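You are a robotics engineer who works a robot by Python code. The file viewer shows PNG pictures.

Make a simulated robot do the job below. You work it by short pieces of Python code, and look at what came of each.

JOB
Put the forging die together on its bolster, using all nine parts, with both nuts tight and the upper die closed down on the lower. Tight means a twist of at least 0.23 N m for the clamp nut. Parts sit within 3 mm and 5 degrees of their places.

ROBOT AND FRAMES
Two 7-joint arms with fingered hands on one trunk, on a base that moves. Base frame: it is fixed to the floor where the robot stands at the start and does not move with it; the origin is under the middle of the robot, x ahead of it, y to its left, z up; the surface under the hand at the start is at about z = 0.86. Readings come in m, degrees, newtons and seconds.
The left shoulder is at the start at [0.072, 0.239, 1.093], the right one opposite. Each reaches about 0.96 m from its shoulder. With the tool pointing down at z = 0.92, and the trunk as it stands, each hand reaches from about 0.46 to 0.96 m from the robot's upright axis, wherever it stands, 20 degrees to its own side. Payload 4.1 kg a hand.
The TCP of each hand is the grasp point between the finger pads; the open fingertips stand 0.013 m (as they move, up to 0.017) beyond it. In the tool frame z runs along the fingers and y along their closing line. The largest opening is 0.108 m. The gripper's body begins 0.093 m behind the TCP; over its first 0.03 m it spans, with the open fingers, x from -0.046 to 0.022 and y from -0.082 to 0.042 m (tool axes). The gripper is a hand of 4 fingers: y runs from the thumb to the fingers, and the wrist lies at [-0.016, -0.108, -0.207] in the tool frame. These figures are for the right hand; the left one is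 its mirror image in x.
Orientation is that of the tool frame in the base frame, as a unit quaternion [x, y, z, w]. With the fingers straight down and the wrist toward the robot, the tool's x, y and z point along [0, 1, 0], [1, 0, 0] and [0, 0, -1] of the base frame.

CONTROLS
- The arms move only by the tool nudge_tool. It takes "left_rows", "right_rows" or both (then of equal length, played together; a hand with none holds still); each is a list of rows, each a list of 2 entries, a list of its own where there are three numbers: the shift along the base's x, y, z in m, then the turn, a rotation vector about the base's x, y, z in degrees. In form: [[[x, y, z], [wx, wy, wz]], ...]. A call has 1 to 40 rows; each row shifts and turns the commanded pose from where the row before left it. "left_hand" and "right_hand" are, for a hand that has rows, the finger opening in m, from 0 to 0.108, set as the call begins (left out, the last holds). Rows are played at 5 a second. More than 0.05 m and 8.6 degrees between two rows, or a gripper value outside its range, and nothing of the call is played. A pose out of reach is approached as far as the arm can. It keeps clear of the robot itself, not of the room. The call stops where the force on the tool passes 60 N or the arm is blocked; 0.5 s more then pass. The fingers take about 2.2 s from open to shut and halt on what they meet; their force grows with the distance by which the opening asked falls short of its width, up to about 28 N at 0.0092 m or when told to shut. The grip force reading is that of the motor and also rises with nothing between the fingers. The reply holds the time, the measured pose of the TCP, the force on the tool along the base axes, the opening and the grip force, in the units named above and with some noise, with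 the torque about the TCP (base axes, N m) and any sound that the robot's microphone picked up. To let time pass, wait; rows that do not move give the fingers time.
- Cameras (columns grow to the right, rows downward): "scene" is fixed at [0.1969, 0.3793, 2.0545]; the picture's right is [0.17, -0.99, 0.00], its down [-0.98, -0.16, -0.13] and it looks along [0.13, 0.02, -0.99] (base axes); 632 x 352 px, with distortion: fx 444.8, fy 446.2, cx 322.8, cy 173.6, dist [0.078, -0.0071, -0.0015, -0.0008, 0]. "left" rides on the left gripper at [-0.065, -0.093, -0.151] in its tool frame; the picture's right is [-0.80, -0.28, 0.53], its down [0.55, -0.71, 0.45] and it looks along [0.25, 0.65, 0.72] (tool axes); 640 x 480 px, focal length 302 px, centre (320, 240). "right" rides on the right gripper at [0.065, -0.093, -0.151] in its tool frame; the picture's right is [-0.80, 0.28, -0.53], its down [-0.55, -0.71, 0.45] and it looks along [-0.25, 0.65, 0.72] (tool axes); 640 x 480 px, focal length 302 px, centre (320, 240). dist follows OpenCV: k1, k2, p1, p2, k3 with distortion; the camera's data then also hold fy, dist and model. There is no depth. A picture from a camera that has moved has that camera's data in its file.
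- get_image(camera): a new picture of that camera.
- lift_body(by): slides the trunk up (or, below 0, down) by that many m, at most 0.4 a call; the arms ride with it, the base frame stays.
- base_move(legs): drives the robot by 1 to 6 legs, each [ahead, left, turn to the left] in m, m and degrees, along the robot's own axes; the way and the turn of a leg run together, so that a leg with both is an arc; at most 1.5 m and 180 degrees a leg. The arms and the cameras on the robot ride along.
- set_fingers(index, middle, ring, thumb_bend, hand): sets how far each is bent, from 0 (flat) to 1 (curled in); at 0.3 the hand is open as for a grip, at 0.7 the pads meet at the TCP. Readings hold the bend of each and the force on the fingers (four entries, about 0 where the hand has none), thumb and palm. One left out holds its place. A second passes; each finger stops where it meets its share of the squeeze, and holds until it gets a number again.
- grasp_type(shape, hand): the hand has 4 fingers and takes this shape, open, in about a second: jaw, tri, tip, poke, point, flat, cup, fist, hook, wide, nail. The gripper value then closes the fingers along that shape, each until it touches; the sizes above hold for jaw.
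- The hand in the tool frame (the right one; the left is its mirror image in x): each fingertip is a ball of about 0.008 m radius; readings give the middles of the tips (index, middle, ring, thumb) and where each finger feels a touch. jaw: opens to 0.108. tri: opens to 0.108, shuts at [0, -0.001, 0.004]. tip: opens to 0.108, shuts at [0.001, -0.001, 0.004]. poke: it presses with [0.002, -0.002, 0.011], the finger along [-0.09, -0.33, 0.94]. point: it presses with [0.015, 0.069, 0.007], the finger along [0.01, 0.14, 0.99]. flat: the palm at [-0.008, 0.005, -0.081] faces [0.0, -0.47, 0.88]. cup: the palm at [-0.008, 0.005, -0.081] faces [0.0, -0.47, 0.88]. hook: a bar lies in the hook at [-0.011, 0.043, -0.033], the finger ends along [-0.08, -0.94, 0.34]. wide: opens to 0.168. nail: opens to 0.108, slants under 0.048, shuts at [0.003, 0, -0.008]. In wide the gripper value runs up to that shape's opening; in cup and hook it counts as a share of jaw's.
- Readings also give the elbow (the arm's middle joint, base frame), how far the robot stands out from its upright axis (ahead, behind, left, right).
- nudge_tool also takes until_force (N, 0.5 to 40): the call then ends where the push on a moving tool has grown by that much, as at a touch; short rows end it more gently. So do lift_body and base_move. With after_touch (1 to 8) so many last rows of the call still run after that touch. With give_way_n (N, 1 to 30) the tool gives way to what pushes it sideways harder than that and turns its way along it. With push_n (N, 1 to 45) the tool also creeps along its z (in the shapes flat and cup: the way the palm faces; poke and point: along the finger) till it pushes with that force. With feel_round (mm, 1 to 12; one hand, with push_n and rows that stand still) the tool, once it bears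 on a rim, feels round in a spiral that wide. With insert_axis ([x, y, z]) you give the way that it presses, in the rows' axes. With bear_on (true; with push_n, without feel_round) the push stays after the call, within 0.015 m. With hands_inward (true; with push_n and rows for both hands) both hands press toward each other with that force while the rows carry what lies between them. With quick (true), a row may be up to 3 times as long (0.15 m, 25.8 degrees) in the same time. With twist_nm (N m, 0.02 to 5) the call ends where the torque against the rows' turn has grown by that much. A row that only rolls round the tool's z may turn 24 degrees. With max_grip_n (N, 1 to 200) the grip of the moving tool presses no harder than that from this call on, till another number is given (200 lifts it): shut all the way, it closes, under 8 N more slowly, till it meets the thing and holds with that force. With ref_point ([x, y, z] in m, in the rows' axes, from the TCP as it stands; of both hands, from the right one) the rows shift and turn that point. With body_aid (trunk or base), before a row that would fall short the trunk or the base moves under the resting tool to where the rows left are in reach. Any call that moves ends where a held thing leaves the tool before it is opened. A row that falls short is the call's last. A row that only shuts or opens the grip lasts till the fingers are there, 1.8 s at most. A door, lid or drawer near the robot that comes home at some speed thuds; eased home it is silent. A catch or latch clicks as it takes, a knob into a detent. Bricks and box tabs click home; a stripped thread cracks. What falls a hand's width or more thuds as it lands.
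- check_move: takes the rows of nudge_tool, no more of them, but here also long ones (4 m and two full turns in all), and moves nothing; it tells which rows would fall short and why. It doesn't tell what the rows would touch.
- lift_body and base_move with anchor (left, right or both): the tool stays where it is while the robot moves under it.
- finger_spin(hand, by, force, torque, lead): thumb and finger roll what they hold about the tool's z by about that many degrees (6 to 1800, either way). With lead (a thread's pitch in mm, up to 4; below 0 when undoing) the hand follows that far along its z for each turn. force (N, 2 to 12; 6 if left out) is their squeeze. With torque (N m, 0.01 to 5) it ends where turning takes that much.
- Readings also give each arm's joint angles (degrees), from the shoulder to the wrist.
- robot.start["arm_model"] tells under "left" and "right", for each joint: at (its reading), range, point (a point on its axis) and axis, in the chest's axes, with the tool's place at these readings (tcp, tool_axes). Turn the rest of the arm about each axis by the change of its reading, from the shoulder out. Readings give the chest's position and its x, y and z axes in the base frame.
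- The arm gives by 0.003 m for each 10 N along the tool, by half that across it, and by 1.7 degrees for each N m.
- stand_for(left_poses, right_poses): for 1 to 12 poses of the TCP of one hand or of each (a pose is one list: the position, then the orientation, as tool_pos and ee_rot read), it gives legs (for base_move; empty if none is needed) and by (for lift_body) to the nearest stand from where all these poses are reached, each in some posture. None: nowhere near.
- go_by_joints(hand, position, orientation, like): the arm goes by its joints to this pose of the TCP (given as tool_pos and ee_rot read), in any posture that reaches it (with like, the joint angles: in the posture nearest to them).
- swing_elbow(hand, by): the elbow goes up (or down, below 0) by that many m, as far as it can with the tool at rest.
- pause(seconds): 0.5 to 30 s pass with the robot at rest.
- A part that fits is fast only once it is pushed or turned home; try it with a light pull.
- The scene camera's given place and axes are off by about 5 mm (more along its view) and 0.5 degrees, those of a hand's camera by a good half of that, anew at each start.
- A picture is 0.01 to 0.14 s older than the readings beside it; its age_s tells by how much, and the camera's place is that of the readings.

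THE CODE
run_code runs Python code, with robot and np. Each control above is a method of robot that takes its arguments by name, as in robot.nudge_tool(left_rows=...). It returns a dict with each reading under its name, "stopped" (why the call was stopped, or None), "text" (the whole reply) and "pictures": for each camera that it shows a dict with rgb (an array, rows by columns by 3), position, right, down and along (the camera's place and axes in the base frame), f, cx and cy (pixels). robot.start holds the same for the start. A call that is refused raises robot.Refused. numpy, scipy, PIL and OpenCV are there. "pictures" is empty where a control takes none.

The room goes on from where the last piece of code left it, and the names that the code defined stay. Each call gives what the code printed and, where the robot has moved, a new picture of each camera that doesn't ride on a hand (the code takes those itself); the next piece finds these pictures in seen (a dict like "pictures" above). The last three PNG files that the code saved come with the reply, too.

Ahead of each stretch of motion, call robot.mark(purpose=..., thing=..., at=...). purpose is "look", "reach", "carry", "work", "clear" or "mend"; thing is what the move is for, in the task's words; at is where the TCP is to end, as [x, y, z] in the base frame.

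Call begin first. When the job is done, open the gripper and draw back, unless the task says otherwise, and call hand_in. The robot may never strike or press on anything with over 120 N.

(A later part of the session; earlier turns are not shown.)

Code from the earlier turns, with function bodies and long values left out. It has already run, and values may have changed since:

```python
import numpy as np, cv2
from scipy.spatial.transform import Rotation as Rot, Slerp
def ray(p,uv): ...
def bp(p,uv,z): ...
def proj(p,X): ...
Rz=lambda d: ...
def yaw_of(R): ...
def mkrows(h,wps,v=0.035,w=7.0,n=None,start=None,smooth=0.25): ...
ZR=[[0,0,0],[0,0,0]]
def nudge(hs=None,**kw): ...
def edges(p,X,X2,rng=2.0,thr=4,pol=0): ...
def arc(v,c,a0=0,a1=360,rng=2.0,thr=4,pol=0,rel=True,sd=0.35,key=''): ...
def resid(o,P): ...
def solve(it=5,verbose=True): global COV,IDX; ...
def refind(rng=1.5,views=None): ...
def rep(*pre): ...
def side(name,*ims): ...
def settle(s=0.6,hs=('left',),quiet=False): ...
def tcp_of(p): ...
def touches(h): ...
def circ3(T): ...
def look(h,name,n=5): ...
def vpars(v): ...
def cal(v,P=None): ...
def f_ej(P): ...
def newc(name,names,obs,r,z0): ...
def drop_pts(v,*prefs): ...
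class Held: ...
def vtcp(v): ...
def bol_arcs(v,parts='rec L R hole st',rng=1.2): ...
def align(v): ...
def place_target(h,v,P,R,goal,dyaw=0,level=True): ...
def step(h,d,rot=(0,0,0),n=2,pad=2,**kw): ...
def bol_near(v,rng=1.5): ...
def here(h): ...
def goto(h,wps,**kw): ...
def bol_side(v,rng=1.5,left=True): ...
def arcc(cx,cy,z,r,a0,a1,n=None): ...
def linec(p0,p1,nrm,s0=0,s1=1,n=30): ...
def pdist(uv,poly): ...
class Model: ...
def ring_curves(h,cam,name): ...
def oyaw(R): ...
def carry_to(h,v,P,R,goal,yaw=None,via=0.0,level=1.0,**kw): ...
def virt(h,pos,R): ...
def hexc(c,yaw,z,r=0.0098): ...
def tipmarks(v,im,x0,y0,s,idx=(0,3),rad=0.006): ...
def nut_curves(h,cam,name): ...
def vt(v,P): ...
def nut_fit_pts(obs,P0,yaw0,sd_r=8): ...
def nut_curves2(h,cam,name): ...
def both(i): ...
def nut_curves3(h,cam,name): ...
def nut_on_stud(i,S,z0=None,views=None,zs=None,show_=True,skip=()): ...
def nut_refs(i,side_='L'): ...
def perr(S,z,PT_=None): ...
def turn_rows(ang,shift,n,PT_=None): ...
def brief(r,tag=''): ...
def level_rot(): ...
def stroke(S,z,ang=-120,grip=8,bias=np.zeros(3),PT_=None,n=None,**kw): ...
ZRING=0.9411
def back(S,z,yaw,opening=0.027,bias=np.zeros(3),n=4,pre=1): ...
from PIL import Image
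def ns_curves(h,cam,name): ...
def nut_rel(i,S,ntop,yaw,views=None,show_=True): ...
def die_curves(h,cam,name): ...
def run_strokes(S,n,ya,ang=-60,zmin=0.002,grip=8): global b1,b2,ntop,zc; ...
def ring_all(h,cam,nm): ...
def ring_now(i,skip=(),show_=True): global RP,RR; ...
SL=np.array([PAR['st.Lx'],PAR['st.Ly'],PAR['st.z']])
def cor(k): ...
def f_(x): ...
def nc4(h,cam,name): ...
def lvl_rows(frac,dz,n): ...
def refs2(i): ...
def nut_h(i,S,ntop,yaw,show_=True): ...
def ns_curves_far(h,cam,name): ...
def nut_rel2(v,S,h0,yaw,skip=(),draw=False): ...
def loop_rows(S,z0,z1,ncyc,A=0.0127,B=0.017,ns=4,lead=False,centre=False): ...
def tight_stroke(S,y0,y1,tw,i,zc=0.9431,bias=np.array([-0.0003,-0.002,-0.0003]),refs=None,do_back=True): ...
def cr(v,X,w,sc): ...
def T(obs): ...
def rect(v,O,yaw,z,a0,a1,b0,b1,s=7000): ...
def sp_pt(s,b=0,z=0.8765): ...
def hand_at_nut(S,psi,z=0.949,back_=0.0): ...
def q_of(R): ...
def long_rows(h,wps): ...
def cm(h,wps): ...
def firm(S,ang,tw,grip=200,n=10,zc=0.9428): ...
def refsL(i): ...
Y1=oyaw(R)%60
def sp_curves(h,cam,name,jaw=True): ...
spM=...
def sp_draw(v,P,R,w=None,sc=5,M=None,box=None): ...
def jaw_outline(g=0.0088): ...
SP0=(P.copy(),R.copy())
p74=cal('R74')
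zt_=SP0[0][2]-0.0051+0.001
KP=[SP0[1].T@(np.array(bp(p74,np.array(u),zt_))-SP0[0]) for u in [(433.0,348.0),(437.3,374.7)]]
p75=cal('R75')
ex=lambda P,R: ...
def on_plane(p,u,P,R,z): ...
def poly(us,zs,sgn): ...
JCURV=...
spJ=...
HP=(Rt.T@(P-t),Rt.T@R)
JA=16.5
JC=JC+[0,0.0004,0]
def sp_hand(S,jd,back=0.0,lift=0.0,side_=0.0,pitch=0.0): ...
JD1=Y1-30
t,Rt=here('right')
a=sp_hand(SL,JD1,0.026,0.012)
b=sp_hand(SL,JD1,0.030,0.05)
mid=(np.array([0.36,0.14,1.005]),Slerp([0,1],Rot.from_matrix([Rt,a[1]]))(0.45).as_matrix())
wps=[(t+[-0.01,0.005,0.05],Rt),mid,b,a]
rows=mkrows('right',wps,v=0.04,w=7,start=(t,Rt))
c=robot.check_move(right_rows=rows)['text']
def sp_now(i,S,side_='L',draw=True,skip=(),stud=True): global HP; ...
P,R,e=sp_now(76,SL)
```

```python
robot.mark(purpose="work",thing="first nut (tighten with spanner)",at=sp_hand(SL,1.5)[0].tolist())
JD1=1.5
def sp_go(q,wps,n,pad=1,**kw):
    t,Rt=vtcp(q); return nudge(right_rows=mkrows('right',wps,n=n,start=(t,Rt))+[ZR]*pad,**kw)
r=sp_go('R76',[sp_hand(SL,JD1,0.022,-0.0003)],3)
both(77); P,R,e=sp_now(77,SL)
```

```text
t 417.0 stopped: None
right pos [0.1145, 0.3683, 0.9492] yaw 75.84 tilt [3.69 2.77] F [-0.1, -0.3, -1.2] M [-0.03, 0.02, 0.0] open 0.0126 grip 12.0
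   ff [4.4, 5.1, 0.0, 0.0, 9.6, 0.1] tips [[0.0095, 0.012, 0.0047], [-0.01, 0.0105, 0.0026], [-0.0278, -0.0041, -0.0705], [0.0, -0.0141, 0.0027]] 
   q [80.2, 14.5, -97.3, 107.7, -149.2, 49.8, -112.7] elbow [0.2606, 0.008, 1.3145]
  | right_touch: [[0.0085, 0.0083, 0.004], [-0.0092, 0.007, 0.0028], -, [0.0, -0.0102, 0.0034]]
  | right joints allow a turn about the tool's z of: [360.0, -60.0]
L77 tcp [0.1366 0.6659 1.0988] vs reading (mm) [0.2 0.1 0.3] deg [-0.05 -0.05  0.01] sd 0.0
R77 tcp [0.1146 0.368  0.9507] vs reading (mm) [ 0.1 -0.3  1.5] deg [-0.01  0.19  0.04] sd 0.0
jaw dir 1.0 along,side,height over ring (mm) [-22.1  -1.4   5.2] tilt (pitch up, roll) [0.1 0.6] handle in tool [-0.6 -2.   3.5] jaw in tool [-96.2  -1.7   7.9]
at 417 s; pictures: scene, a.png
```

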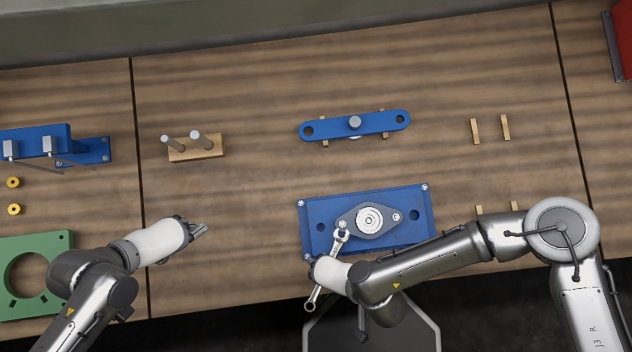

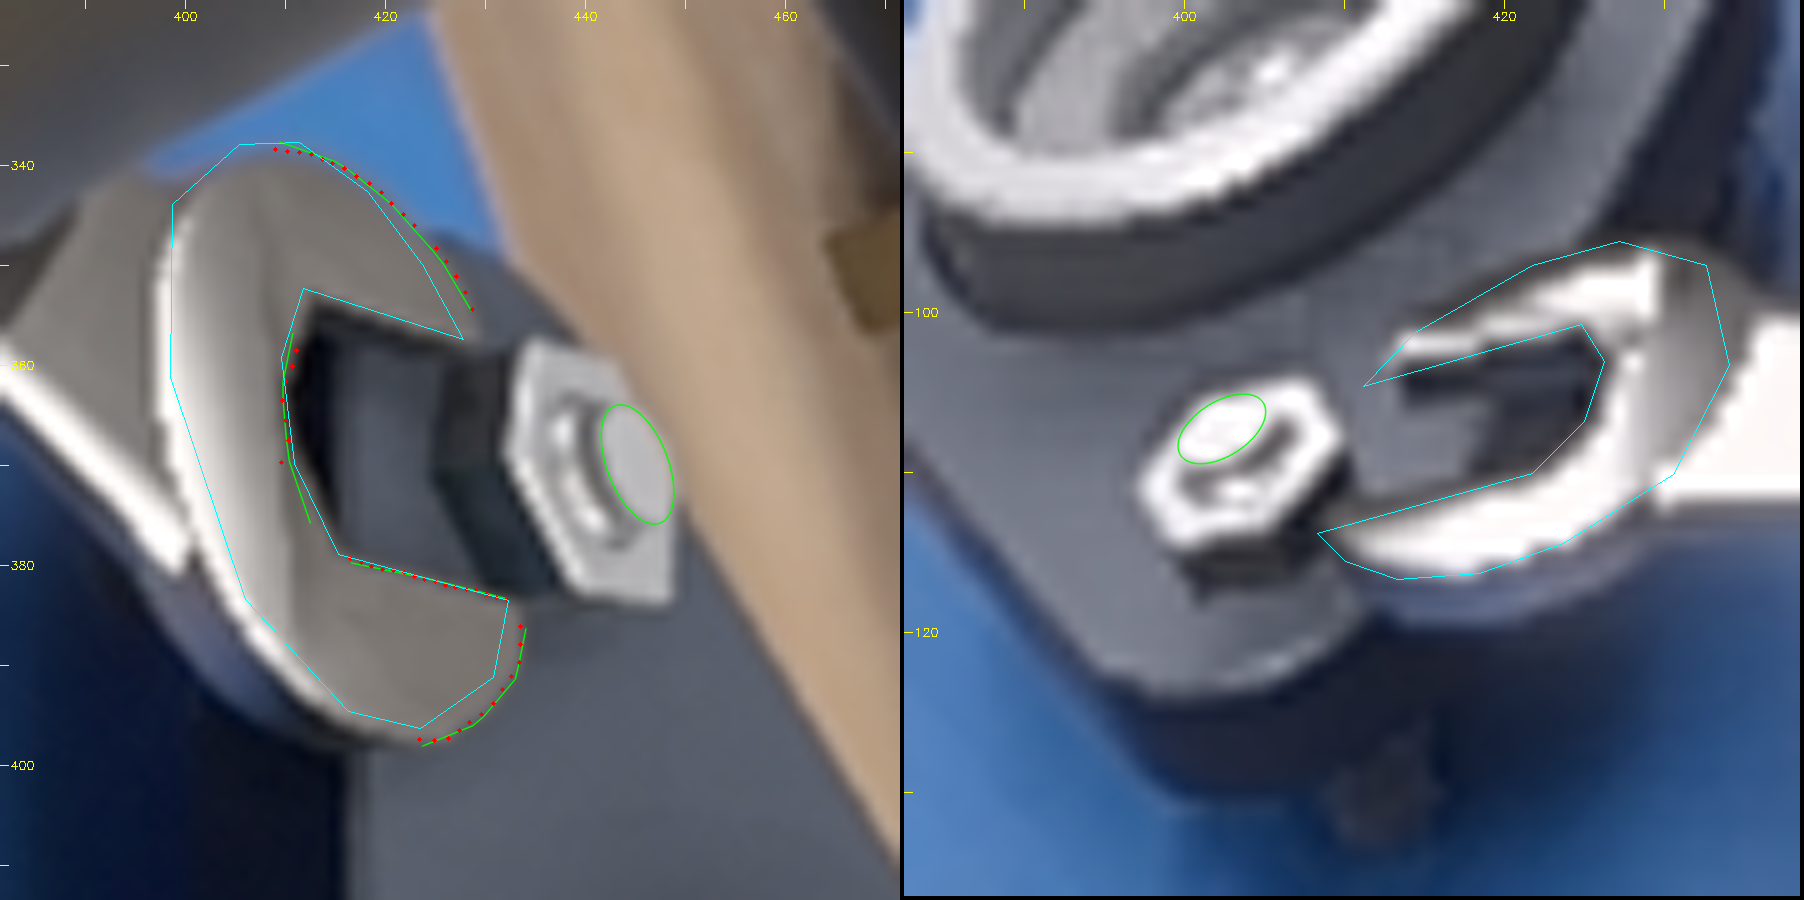

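```python
r=sp_go('R77',[sp_hand(SL,JD1,0.018,-0.0008,0.0002),sp_hand(SL,JD1,-0.0003,-0.0008,0.0002)],7,pad=0,until_force=4)
both(78); P,R,e=sp_now(78,SL,skip=('j_in','j_thr'))
```

```text
t 418.8 stopped: stopped in row 6 (right hand): the force on the tool changed by as much as was asked; the commanded pose now lies on the row's line, as far along as the tool got
right pos [0.1254, 0.368, 0.9472] yaw 76.15 tilt [3.02 2.05] F [-0.2, -0.8, -0.1] M [0.01, -0.03, 0.02] open 0.0138 grip 11.9
   ff [4.2, 5.3, 0.0, 0.1, 10.2, 0.0] tips [[0.0095, 0.012, 0.0047], [-0.0086, 0.0103, 0.0029], [-0.0278, -0.0041, -0.0705], [-0.0001, -0.0136, 0.0025]] 
   q [81.3, 14.8, -98.2, 105.3, -146.8, 46.5, -114.4] elbow [0.2582, 0.0069, 1.3194]
  | right_touch: [[0.0093, 0.0085, 0.0038], [-0.0093, 0.0067, 0.0034], -, [0.0003, -0.0098, 0.0031]]
  | right joints allow a turn about the tool's z of: [360.0, -60.0]
  | stopped in row 6 (right hand): the force on the tool changed by as much as was asked; the commanded pose now lies on the row's line, as far along as the tool got
L78 tcp [0.1378 0.6661 1.0981] vs reading (mm) [ 0.8  1.2 -1.5] deg [ 0.   -0.03  0.09] sd 0.0
R78 tcp [0.1274 0.3679 0.9492] vs reading (mm) [ 2.  -0.1  2. ] deg [ 0.09 -0.03  0.1 ] sd 0.0
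jaw dir 1.4 along,side,height over ring (mm) [-11.4   0.1   5.3] tilt (pitch up, roll) [ 1.3 -0.6] handle in tool [ 0.3 -1.9  3.4] jaw in tool [-95.5  -1.5   5.3]
at 419 s; pictures: scene, a.png
```

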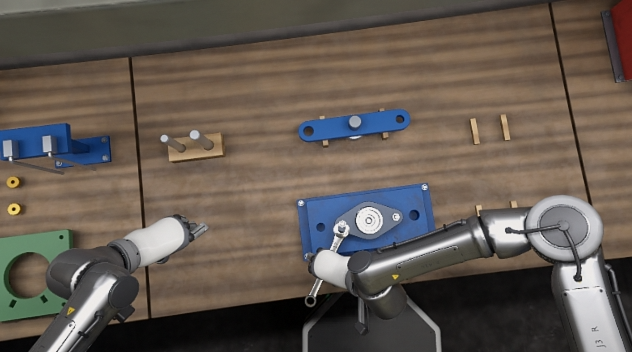

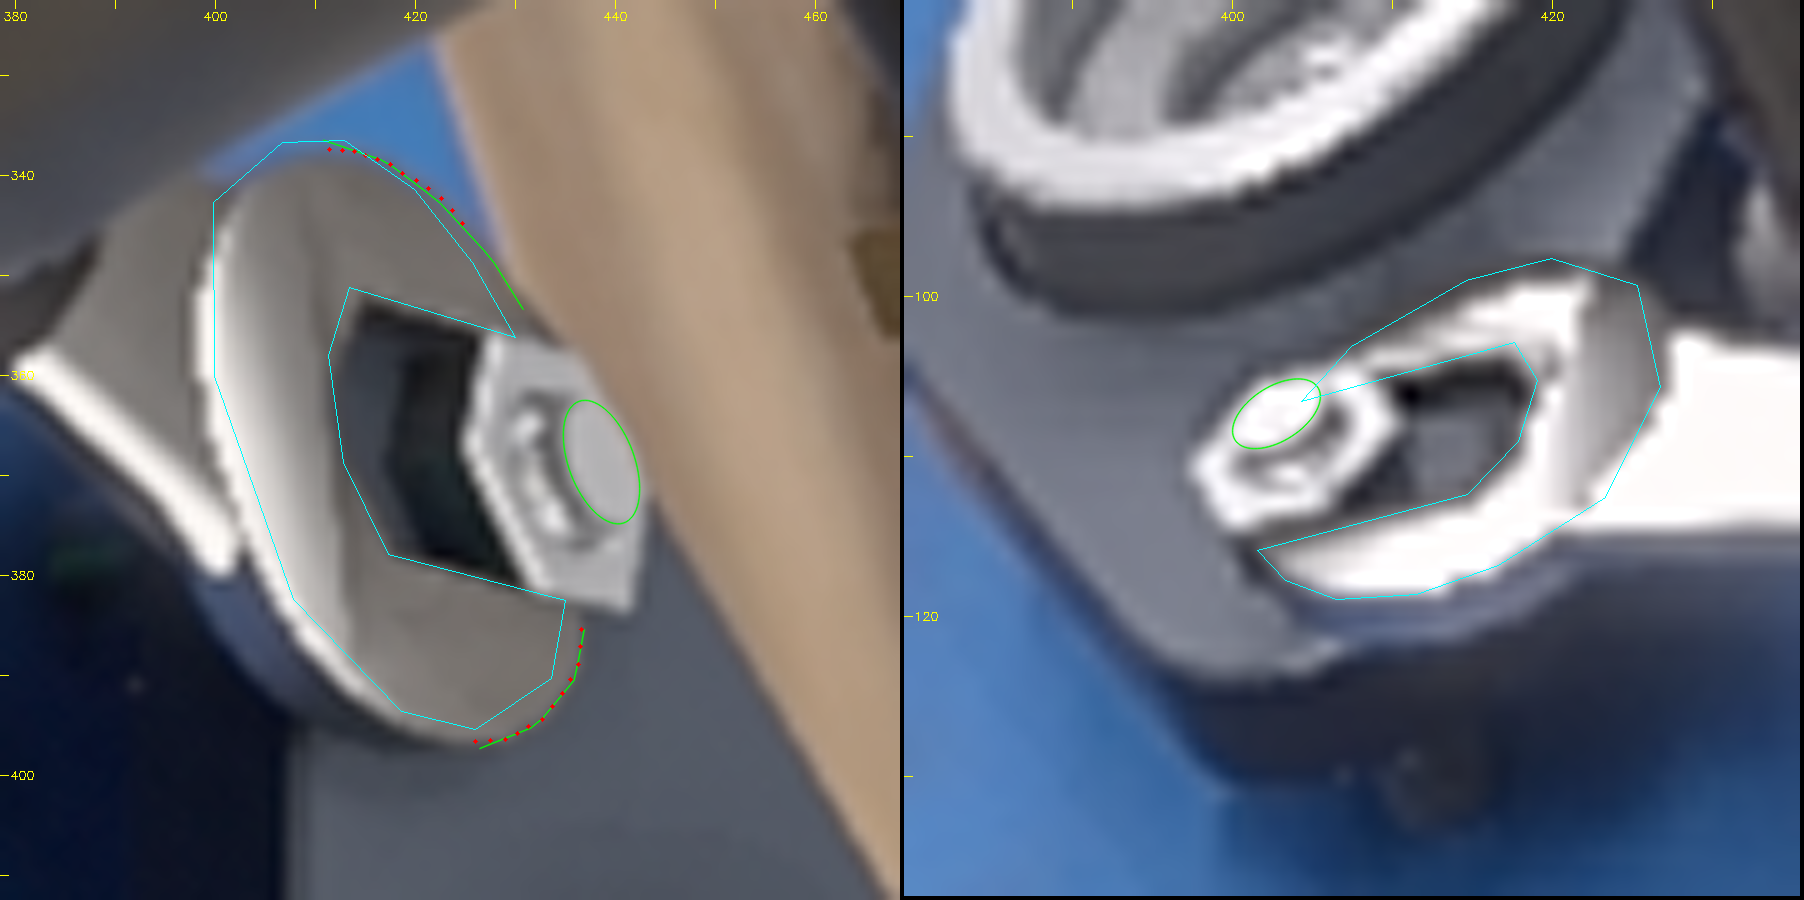

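```python
d=Rz(JD1)@[0.0115,0,0]
r=nudge(right_rows=[[[0,0,0.0018],[0,0,0]]]+[[(d/4).tolist(),[0,0,0]]]*4,until_force=4)
both(79); P,R,e=sp_now(79,SL,skip=('j_in','j_thr'))
```

```text
t 420.1 stopped: stopped in row 4 (right hand): the force on the tool changed by as much as was asked; the commanded pose now lies on the row's line, as far along as the tool got
right pos [0.1254, 0.3697, 0.9487] yaw 76.15 tilt [3.02 2.05] F [-0.8, -1.4, -0.9] M [-0.03, -0.02, -0.05] open 0.0138 grip 12.2
   ff [4.3, 4.9, 0.0, 0.0, 10.6, 0.0] tips [[0.0095, 0.012, 0.0047], [-0.0086, 0.0103, 0.0029], [-0.0278, -0.0041, -0.0705], [-0.0002, -0.0156, 0.0019]] 
   q [81.5, 14.8, -98.1, 105.2, -146.4, 46.4, -114.5] elbow [0.261, 0.0098, 1.3209]
  | right_touch: [[0.0093, 0.0079, 0.0032], [-0.0095, 0.0074, 0.0027], -, [0.0006, -0.0104, 0.003]]
  | right joints allow a turn about the tool's z of: [360.0, -60.0]
  | stopped in row 4 (right hand): the force on the tool changed by as much as was asked; the commanded pose now lies on the row's line, as far along as the tool got
L79 tcp [0.137  0.6661 1.0992] vs reading (mm) [-0.4  0.2 -1.3] deg [ 0.03 -0.07  0.08] sd 0.0
R79 tcp [0.1269 0.3692 0.9499] vs reading (mm) [ 1.5 -0.5  1.2] deg [ 0.17 -0.04  0.16] sd 0.0
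jaw dir 1.0 along,side,height over ring (mm) [-11.7  -0.1   5.8] tilt (pitch up, roll) [0.8 0.7] handle in tool [ 0.7 -2.5  3.8] jaw in tool [-95.   -2.9   6.5]
at 420 s; pictures: scene, a.png
```

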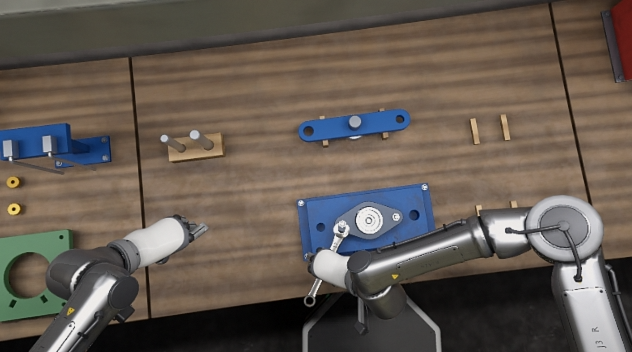

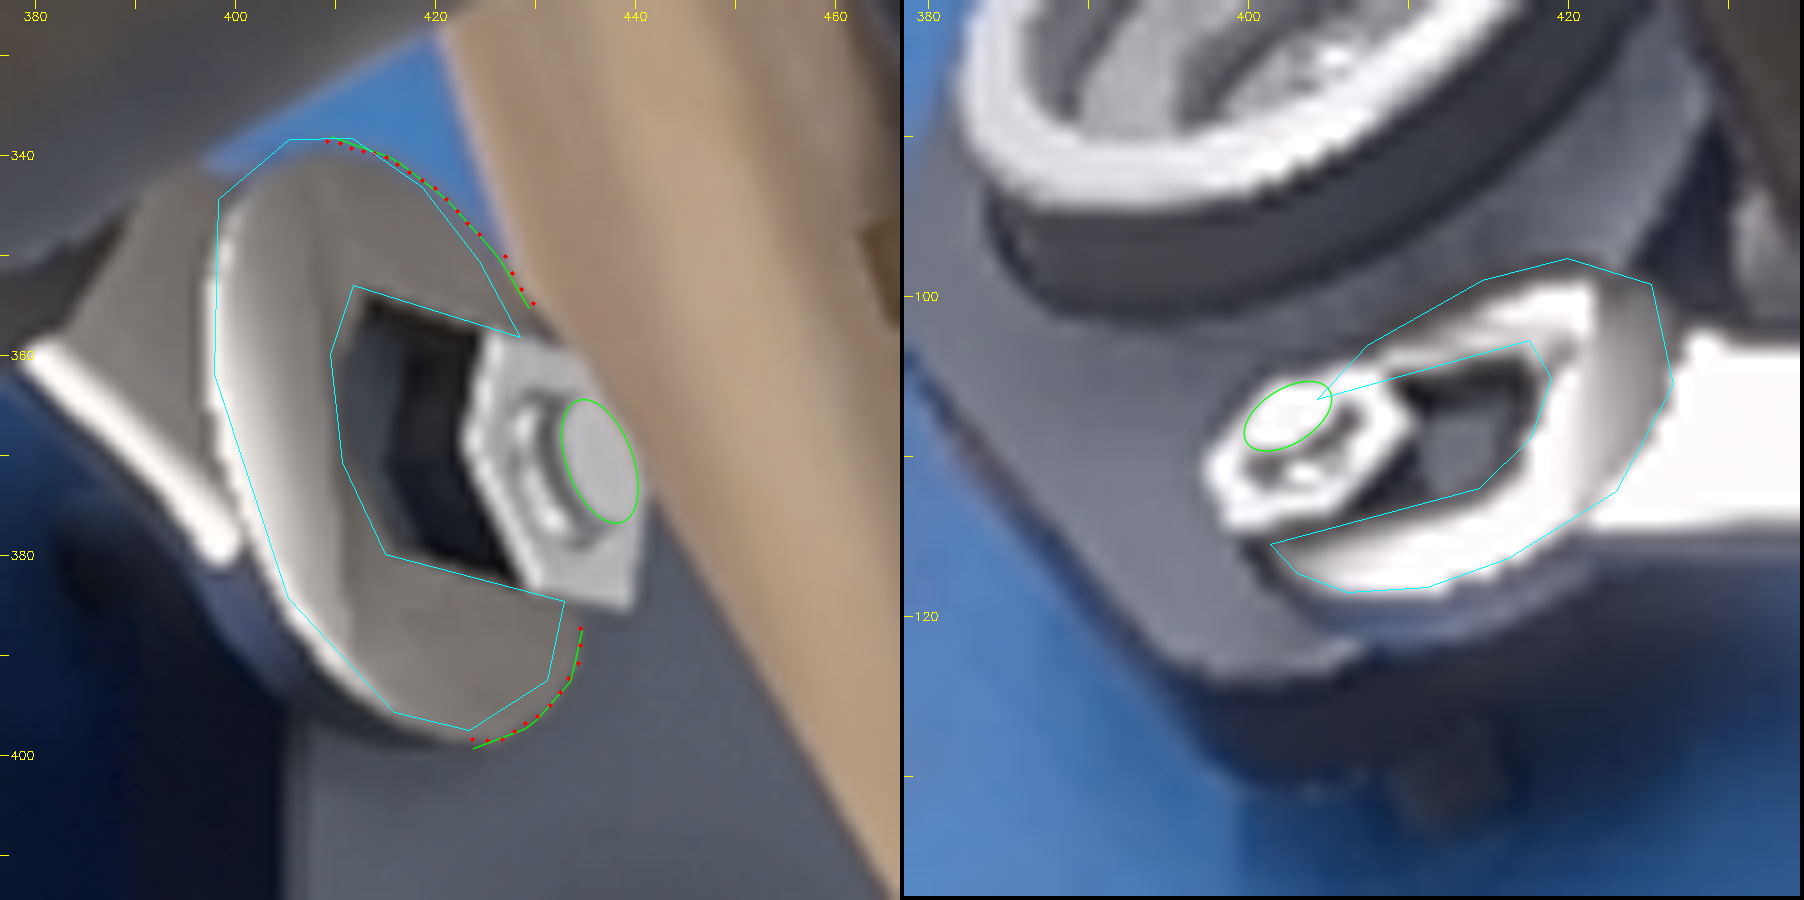

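```python
d=Rz(JD1-7)@[0.012,0,0]; s=Rz(JD1)@[0,-0.0022,0]
r=nudge(right_rows=[[[s[0],s[1],-0.0005],[0,0,0.8]]]+[[(d/4).tolist(),[0,0,0]]]*4,until_force=6)
both(80); P,R,e=sp_now(80,SL,skip=('j_in','j_thr'))
```

```text
t 421.5 stopped: stopped in row 4 (right hand): the force on the tool changed by as much as was asked; the commanded pose now lies on the row's line, as far along as the tool got
right pos [0.1292, 0.3677, 0.9482] yaw 77.07 tilt [2.78 2.11] F [1.9, -1.3, -0.7] M [-0.01, -0.01, -0.01] open 0.0134 grip 12.3
   ff [3.9, 5.8, 0.0, 0.0, 10.0, 0.1] tips [[0.0097, 0.0121, 0.0028], [-0.0097, 0.011, 0.0041], [-0.0278, -0.0041, -0.0705], [-0.0002, -0.0156, 0.0019]] 
   q [82.0, 15.2, -98.6, 104.8, -145.7, 44.7, -115.4] elbow [0.2647, 0.0056, 1.3226]
  | right_touch: [[0.0101, 0.0074, 0.0019], [-0.0093, 0.0072, 0.0048], -, [0.0001, -0.0097, 0.0022]]
  | right joints allow a turn about the tool's z of: [360.0, -60.0]
  | stopped in row 4 (right hand): the force on the tool changed by as much as was asked; the commanded pose now lies on the row's line, as far along as the tool got
L80 tcp [0.1374 0.6659 1.0992] vs reading (mm) [-0.4  0.2 -1.3] deg [ 0.04 -0.08  0.07] sd 0.0
R80 tcp [0.1306 0.3684 0.9494] vs reading (mm) [1.4 0.7 1.2] deg [ 0.09 -0.04  0.13] sd 0.0
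jaw dir 1.9 along,side,height over ring (mm) [-6.3 -0.1  5.4] tilt (pitch up, roll) [ 0.8 -0.2] handle in tool [-0.2 -1.8  3.8] jaw in tool [-95.9  -2.1   6.2]
at 422 s; pictures: scene, a.png
```

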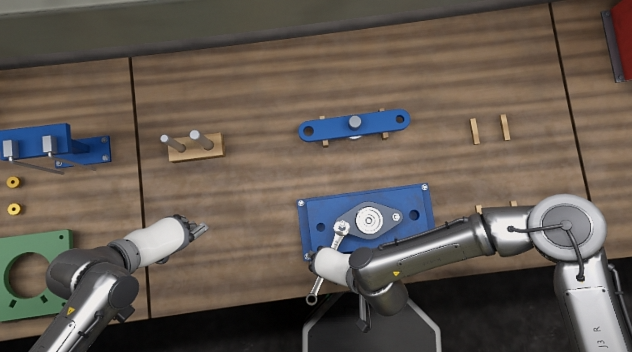

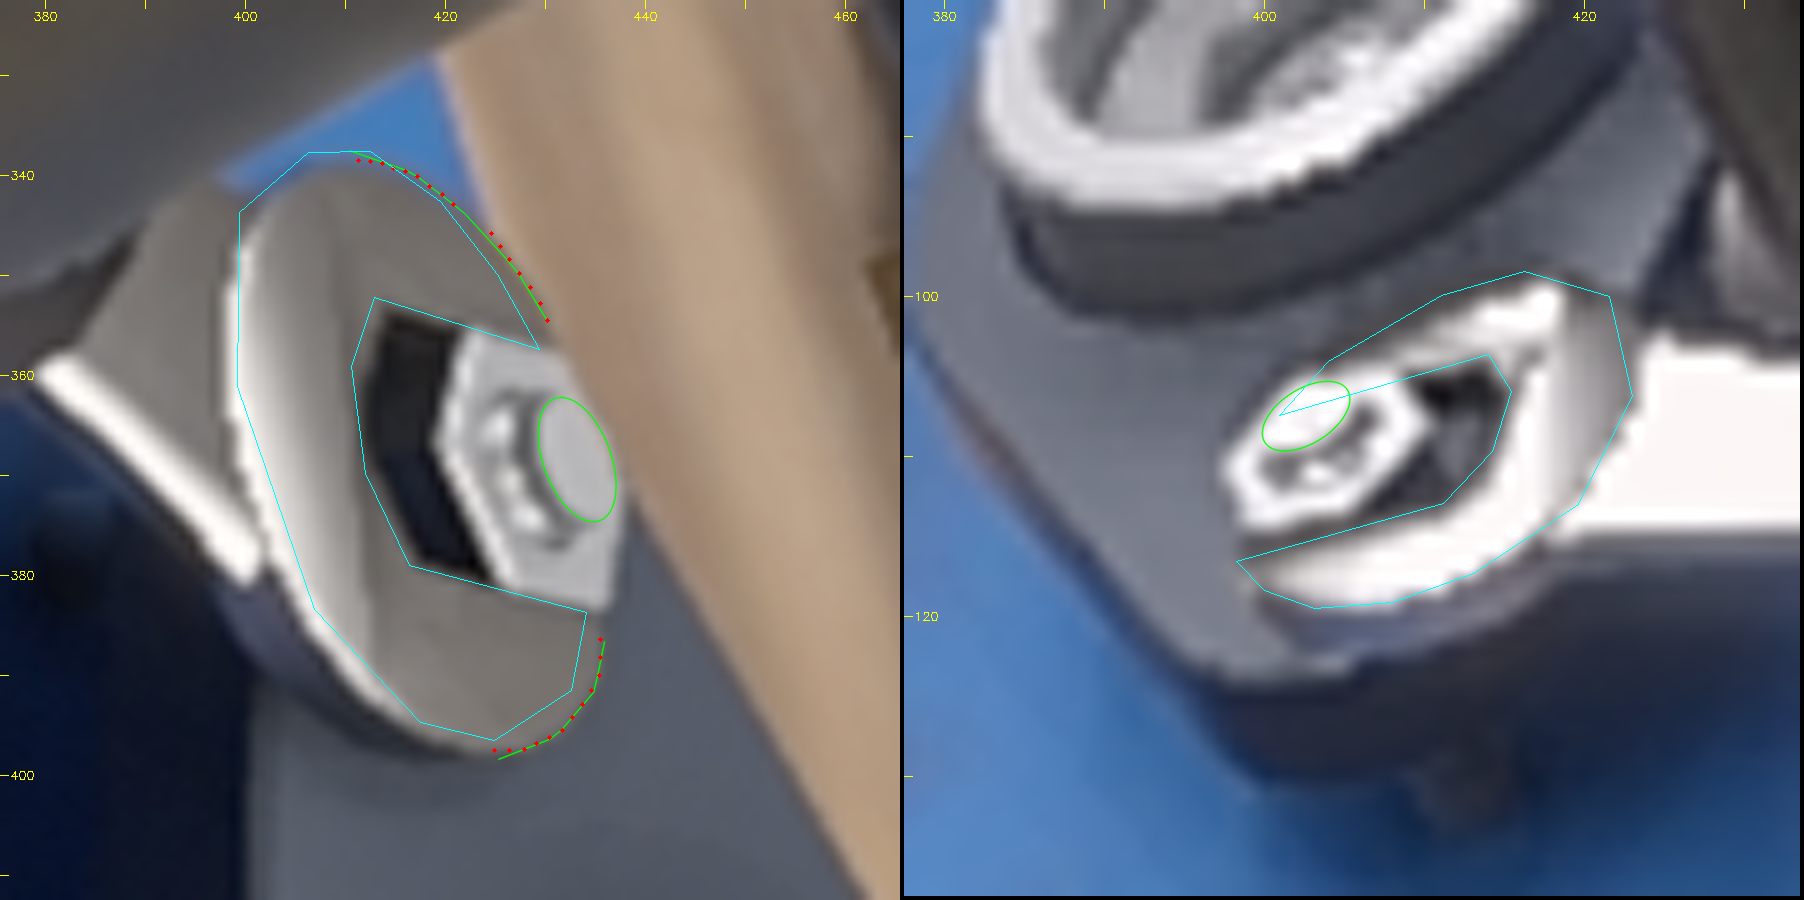

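```python
def sp_turn(S,ang,guard,per=5.0,radial=0.0,dz=0.0):
    t,R=here('right'); c=np.array([S[0]-t[0],S[1]-t[1],0]); n=int(np.ceil(abs(ang)/per)); pos=[c-Rz(ang*k/n)@c*(1-radial*k/n/np.linalg.norm(c))+[0,0,dz*k/n] for k in range(n+1)]
    rows=[[(pos[k+1]-pos[k]).tolist(),[0,0,ang/n]] for k in range(n)]+[ZR]*3
    r=nudge(right_rows=rows,until_force=guard); return r
def sp_torque(S,r):
    t,R=here('right'); F=np.array(r.get('right_mean force') or r['right_wrist_force']); a=t-S; a[2]=0; u=a/np.linalg.norm(a)
    T_=np.cross(a,F)[2]+r['right_moment'][2]; print('mean F',F,'radial %.2f tangential %.2f lever %.3f Mz %.2f => twist %.3f'%(F@u,np.cross(u,F)[2],np.linalg.norm(a),r['right_moment'][2],T_)); return T_
r=sp_turn(SL,-25,4.5,radial=0.001); sp_torque(SL,r)
both(81); P,R,e=sp_now(81,SL,skip=('j_in','j_thr'))
```

```text
t 424.4 stopped: None
right pos [0.1483, 0.4071, 0.9495] yaw 52.36 tilt [3.88 0.73] F [-0.1, -0.5, -1.6] M [0.0, -0.02, -0.02] open 0.0116 grip 12.1
   ff [3.8, 6.0, 0.0, 0.1, 10.3, 0.1] tips [[0.0106, 0.0113, 0.0034], [-0.0097, 0.011, 0.0041], [-0.0278, -0.0041, -0.0705], [0.0002, -0.0145, 0.0032]] 
   q [77.5, 7.5, -91.9, 98.7, -149.1, 66.2, -100.2] elbow [0.2395, 0.0434, 1.2851]
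  | right_touch: [[0.01, 0.0064, 0.0039], [-0.0092, 0.007, 0.0045], -, [0.0002, -0.0104, 0.0033]]
  | right joints allow a turn about the tool's z of: [110.0, -40.0]
mean F [-0.06 -1.27 -1.34] radial -0.72 tangential 1.04 lever 0.102 Mz -0.02 => twist 0.087
L81 tcp [0.137  0.6662 1.0991] vs reading (mm) [-0.4  0.2 -1.4] deg [ 0.03 -0.06  0.08] sd 0.0
R81 tcp [0.1488 0.4068 0.9493] vs reading (mm) [ 0.5 -0.3 -0.2] deg [ 0.09  0.03 -0.05] sd 0.0
jaw dir -22.5 along,side,height over ring (mm) [-6.4  0.3  5.4] tilt (pitch up, roll) [ 0.9 -0.6] handle in tool [-0.1 -1.8  4.5] jaw in tool [-95.8  -1.5   7.3]
at 424 s; pictures: scene, a.png
```

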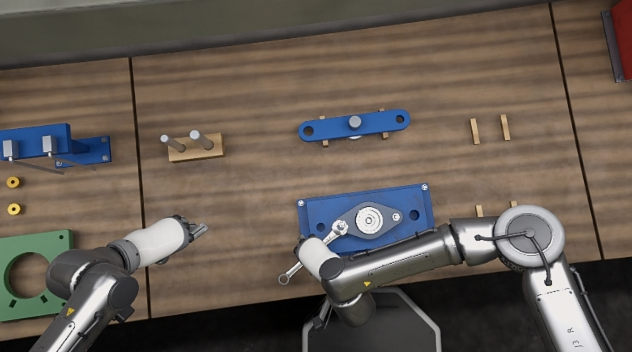

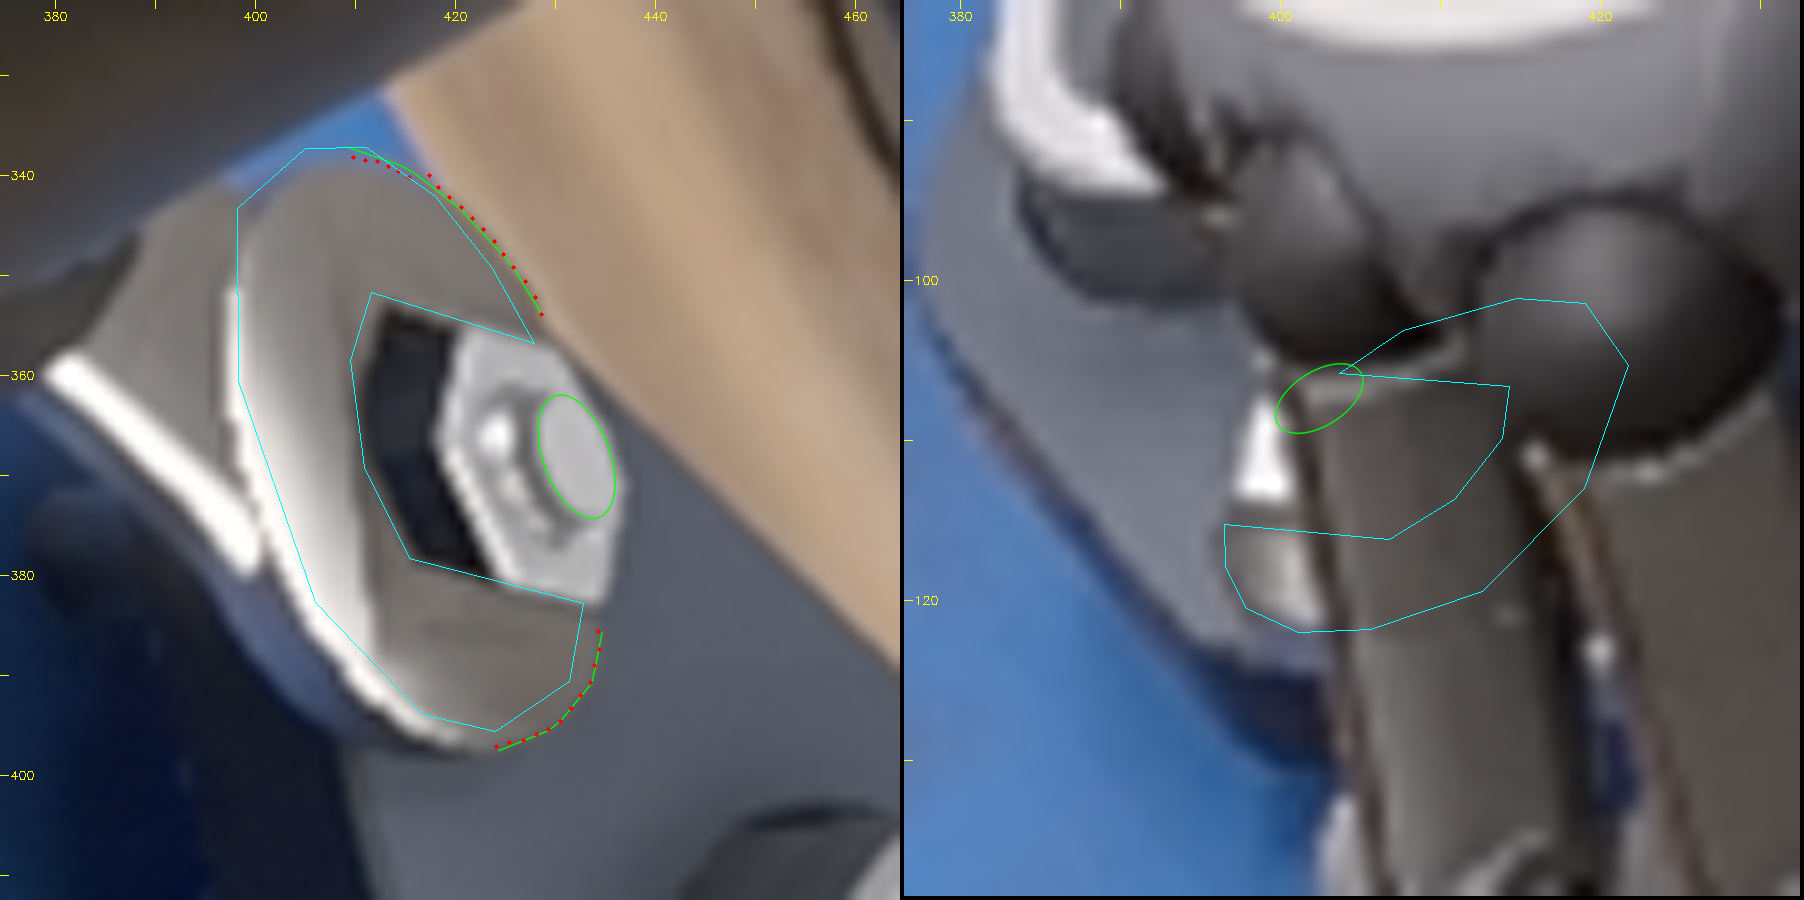

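```python
r=sp_turn(SL,-35,3.6,radial=0.0005); sp_torque(SL,r)
both(82); P,R,e=sp_now(82,SL,skip=('j_in','j_thr'))
```

```text
t 426.1 stopped: stopped in row 4 (right hand): the force on the tool changed by as much as was asked; the commanded pose now lies on the row's line, as far along as the tool got
right pos [0.1632, 0.4211, 0.9478] yaw 39.96 tilt [ 3.7  -0.47] F [-1.2, 0.4, -0.9] M [0.0, -0.01, 0.0] open 0.0123 grip 11.8
   ff [3.5, 6.3, 0.0, 0.1, 9.5, 0.1] tips [[0.0106, 0.0113, 0.0034], [-0.0091, 0.0115, 0.0043], [-0.0278, -0.0041, -0.0705], [-0.0001, -0.0146, 0.0022]] 
   q [76.8, 3.5, -89.7, 93.1, -148.7, 74.0, -94.0] elbow [0.2306, 0.0673, 1.2763]
  | right_touch: [[0.0105, 0.0071, 0.0044], [-0.0091, 0.0075, 0.0045], -, [-0.0006, -0.0103, 0.0033]]
  | right joints allow a turn about the tool's z of: [80.0, -50.0]
  | stopped in row 4 (right hand): the force on the tool changed by as much as was asked; the commanded pose now lies on the row's line, as far along as the tool got
mean F [-1.2  0.4 -0.9] radial 1.09 tangential 0.65 lever 0.101 Mz 0.00 => twist 0.066
L82 tcp [0.1373 0.666  1.0991] vs reading (mm) [-0.4  0.2 -1.4] deg [ 0.03 -0.07  0.07] sd 0.0
R82 tcp [0.164  0.4221 0.9499] vs reading (mm) [0.8 1.  2.1] deg [ 0.04 -0.11  0.02] sd 0.0
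jaw dir -34.4 along,side,height over ring (mm) [-5.4  0.2  5.2] tilt (pitch up, roll) [ 1.  -1.3] handle in tool [ 0.1 -1.8  4.6] jaw in tool [-95.6  -0.7   7.8]
at 426 s; pictures: scene, a.png
```

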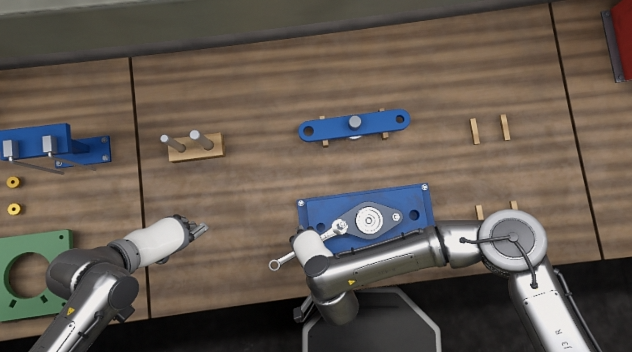

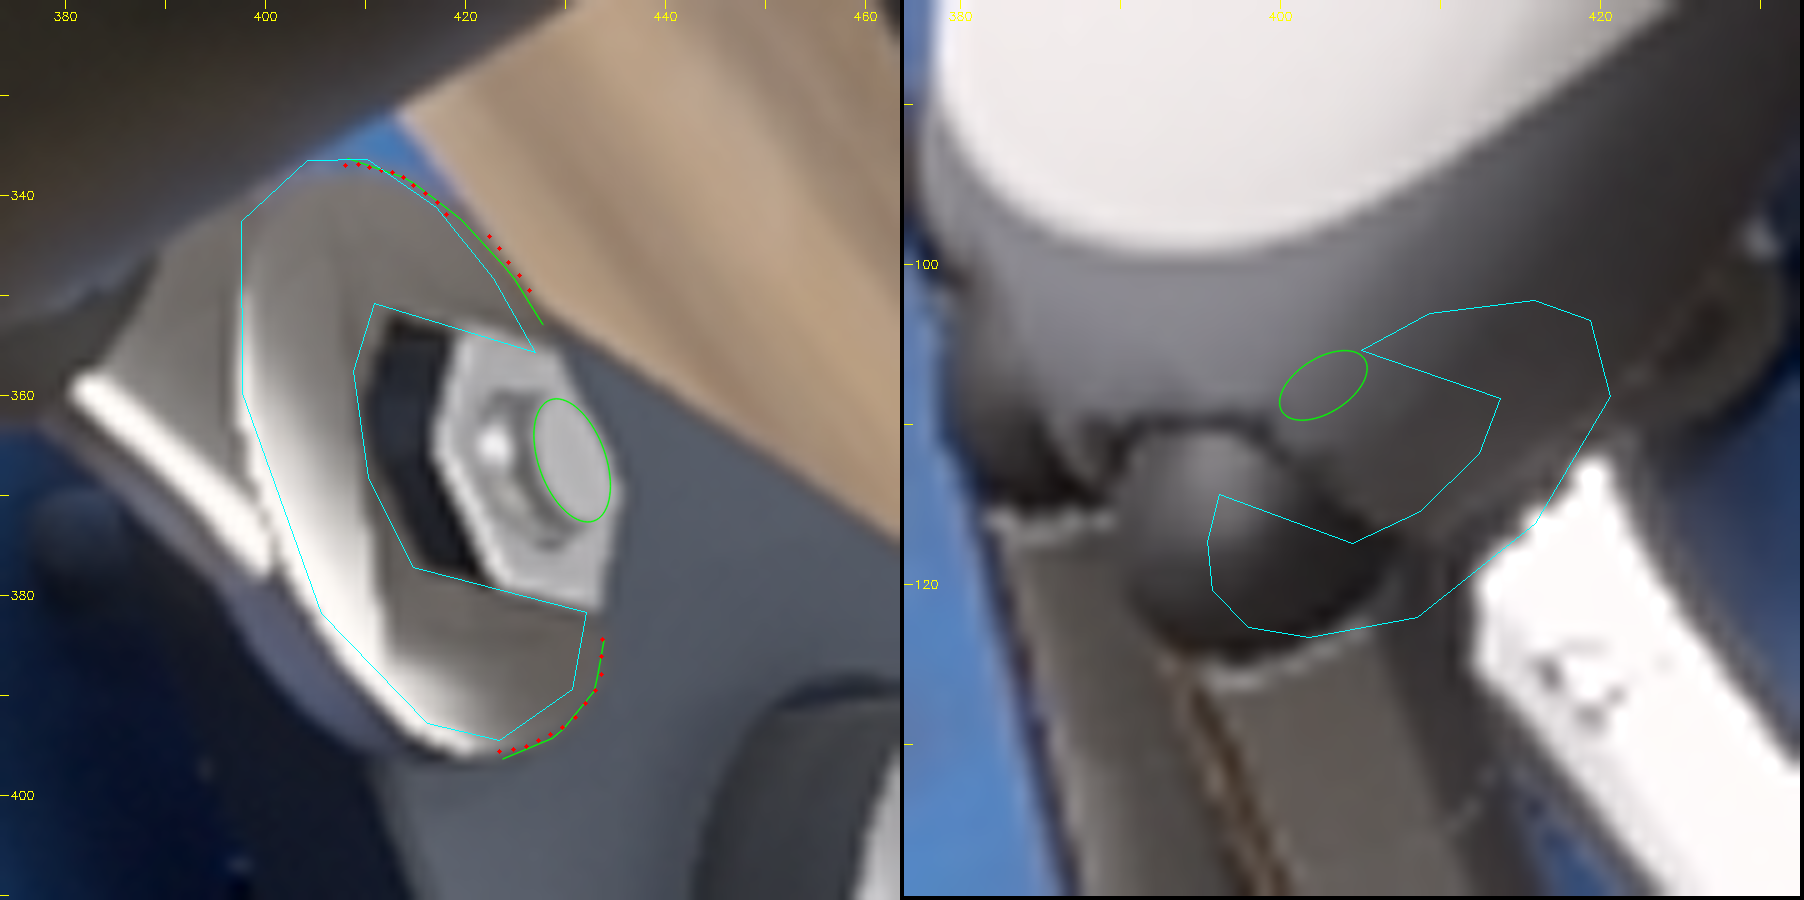

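```python
r=sp_turn(SL,-20,8); T1=sp_torque(SL,r)
if T1<0.25 and r['stopped'] is None:
    r=sp_turn(SL,-20,8); T1=sp_torque(SL,r)
both(83); P,R,e=sp_now(83,SL,skip=('j_in','j_thr'))
```

```text
t 428.6 stopped: None
right pos [0.1928, 0.4397, 0.95] yaw 19.84 tilt [ 3.04 -1.85] F [-3.0, -4.1, -1.1] M [0.01, 0.04, 0.07] open 0.0112 grip 11.9
   ff [2.4, 4.6, 0.0, 0.0, 10.9, 0.1] tips [[0.0103, 0.0115, 0.0037], [-0.0098, 0.0107, 0.0028], [-0.0278, -0.0041, -0.0705], [-0.0001, -0.0162, 0.0032]] 
   q [75.8, -2.7, -85.9, 81.3, -147.2, 84.1, -85.2] elbow [0.2106, 0.1027, 1.2645]
  | right_touch: [[0.0107, 0.0063, 0.0038], [-0.0098, 0.0055, 0.0037], -, [0.0004, -0.0114, 0.0032]]
  | right joints allow a turn about the tool's z of: [50.0, -70.0]
mean F [-2.85 -2.98 -0.54] radial -1.76 tangential 3.73 lever 0.102 Mz 0.07 => twist 0.450
L83 tcp [0.1368 0.666  1.0993] vs reading (mm) [-0.4  0.3 -1.4] deg [ 0.03 -0.08  0.08] sd 0.0
R83 tcp [0.1934 0.4399 0.9498] vs reading (mm) [ 0.6  0.2 -0.2] deg [ 0.02 -0.07 -0.01] sd 0.0
jaw dir -54.3 along,side,height over ring (mm) [-5.6 -0.1  5.3] tilt (pitch up, roll) [1.1 2.5] handle in tool [-0.7 -1.7  5.6] jaw in tool [-96.4  -0.1   8.4]
at 429 s; pictures: scene, a.png
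```

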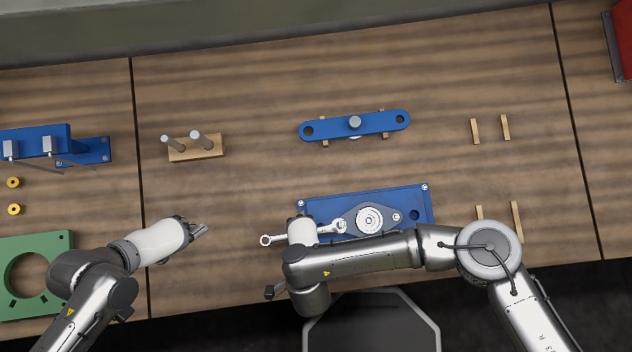

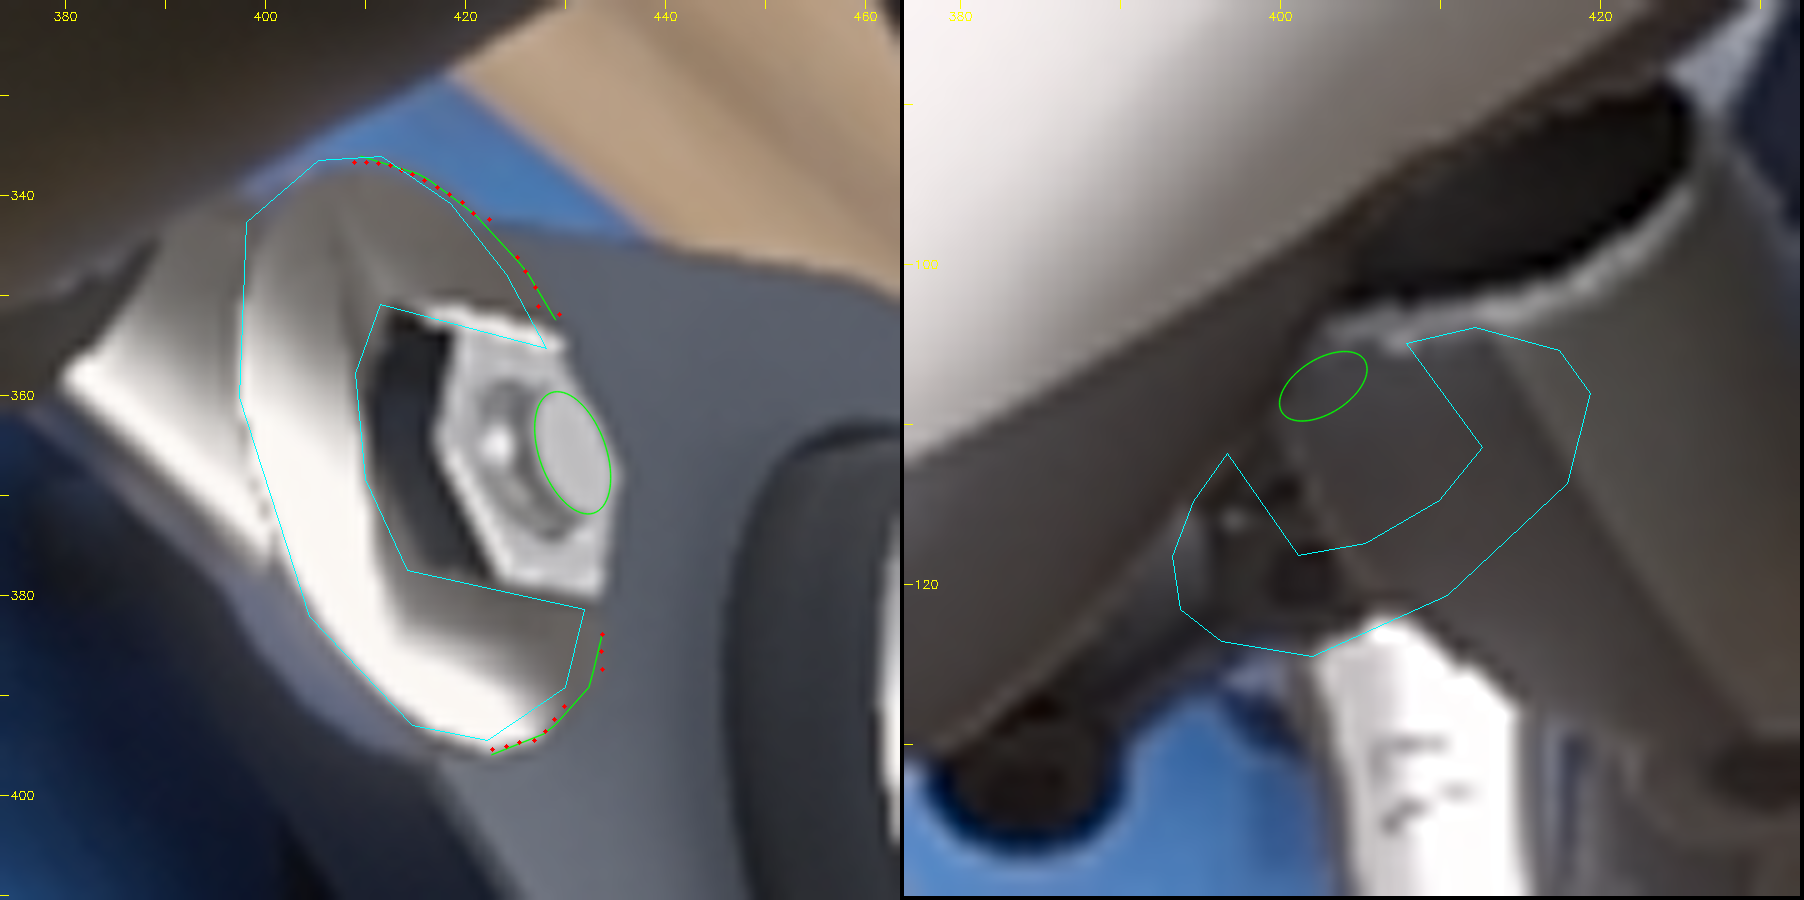

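```python
JD=oyaw(R)+JA+0.8
robot.mark(purpose="clear",thing="first nut",at=sp_hand(SL,JD,0.028)[0].tolist())
t,Rt=here('right'); c=np.array([SL[0]-t[0],SL[1]-t[1],0]); d0=c-Rz(1.1)@c; d=Rz(JD)@[-0.023,0,0]
r=nudge(right_rows=[[d0.tolist(),[0,0,1.1]]]+[[(d/6).tolist(),[0,0,0]]]*6,until_force=14)
both(84); P,R,e=sp_now(84,SL)
Pn,Rn=nut_on_stud(84,SL,views=['R84'],show_=False)
```

```text
t 430.5 stopped: None
right pos [0.1783, 0.4583, 0.9501] yaw 20.83 tilt [ 3.44 -1.26] F [-0.3, 0.4, 0.3] M [-0.05, 0.05, -0.02] open 0.0125 grip 12.0
   ff [3.7, 6.3, 0.0, 0.1, 10.0, 0.0] tips [[0.0102, 0.012, 0.0035], [-0.0086, 0.0121, 0.0047], [-0.0278, -0.0041, -0.0705], [0.0002, -0.014, 0.0017]] 
   q [75.4, -5.4, -85.4, 79.7, -148.6, 84.6, -85.5] elbow [0.1967, 0.114, 1.2581]
  | right_touch: [[0.0102, 0.0079, 0.0044], [-0.0097, 0.0079, 0.0044], -, [-0.0004, -0.0097, 0.0027]]
  | right joints allow a turn about the tool's z of: [40.0, -70.0]
L84 tcp [0.1369 0.6665 1.099 ] vs reading (mm) [-0.3  0.3 -1.4] deg [ 0.02 -0.06  0.08] sd 0.0
R84 tcp [0.1781 0.4586 0.9515] vs reading (mm) [-0.2  0.3  1.4] deg [-0.05 -0.08  0.12] sd 0.0
jaw dir -53.5 along,side,height over ring (mm) [-29.4  -0.6   6.1] tilt (pitch up, roll) [0.8 7.6] handle in tool [-0.2 -1.8  5. ] jaw in tool [-95.9  -0.7   7.6]
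coarse 37.2 -2.6 39
P [0.2294 0.345  0.951 ] tilt [-4.87  2.76] yaw 39.65 sd mm [0.3  0.25 0.25] deg [0.49 0.54 1.1 ] [('e0', 9, 0.32), ('e1', 9, 0.17), ('e2', 9, 0.12), ('e3', 9, 0.38), ('e4', 9, 0.13), ('e5', 9, 0.27)]
nut top - stud top (mm) [-0.29  0.22 -2.34] yaw mod 60: 39.7
at 431 s; pictures: scene, a.png
```

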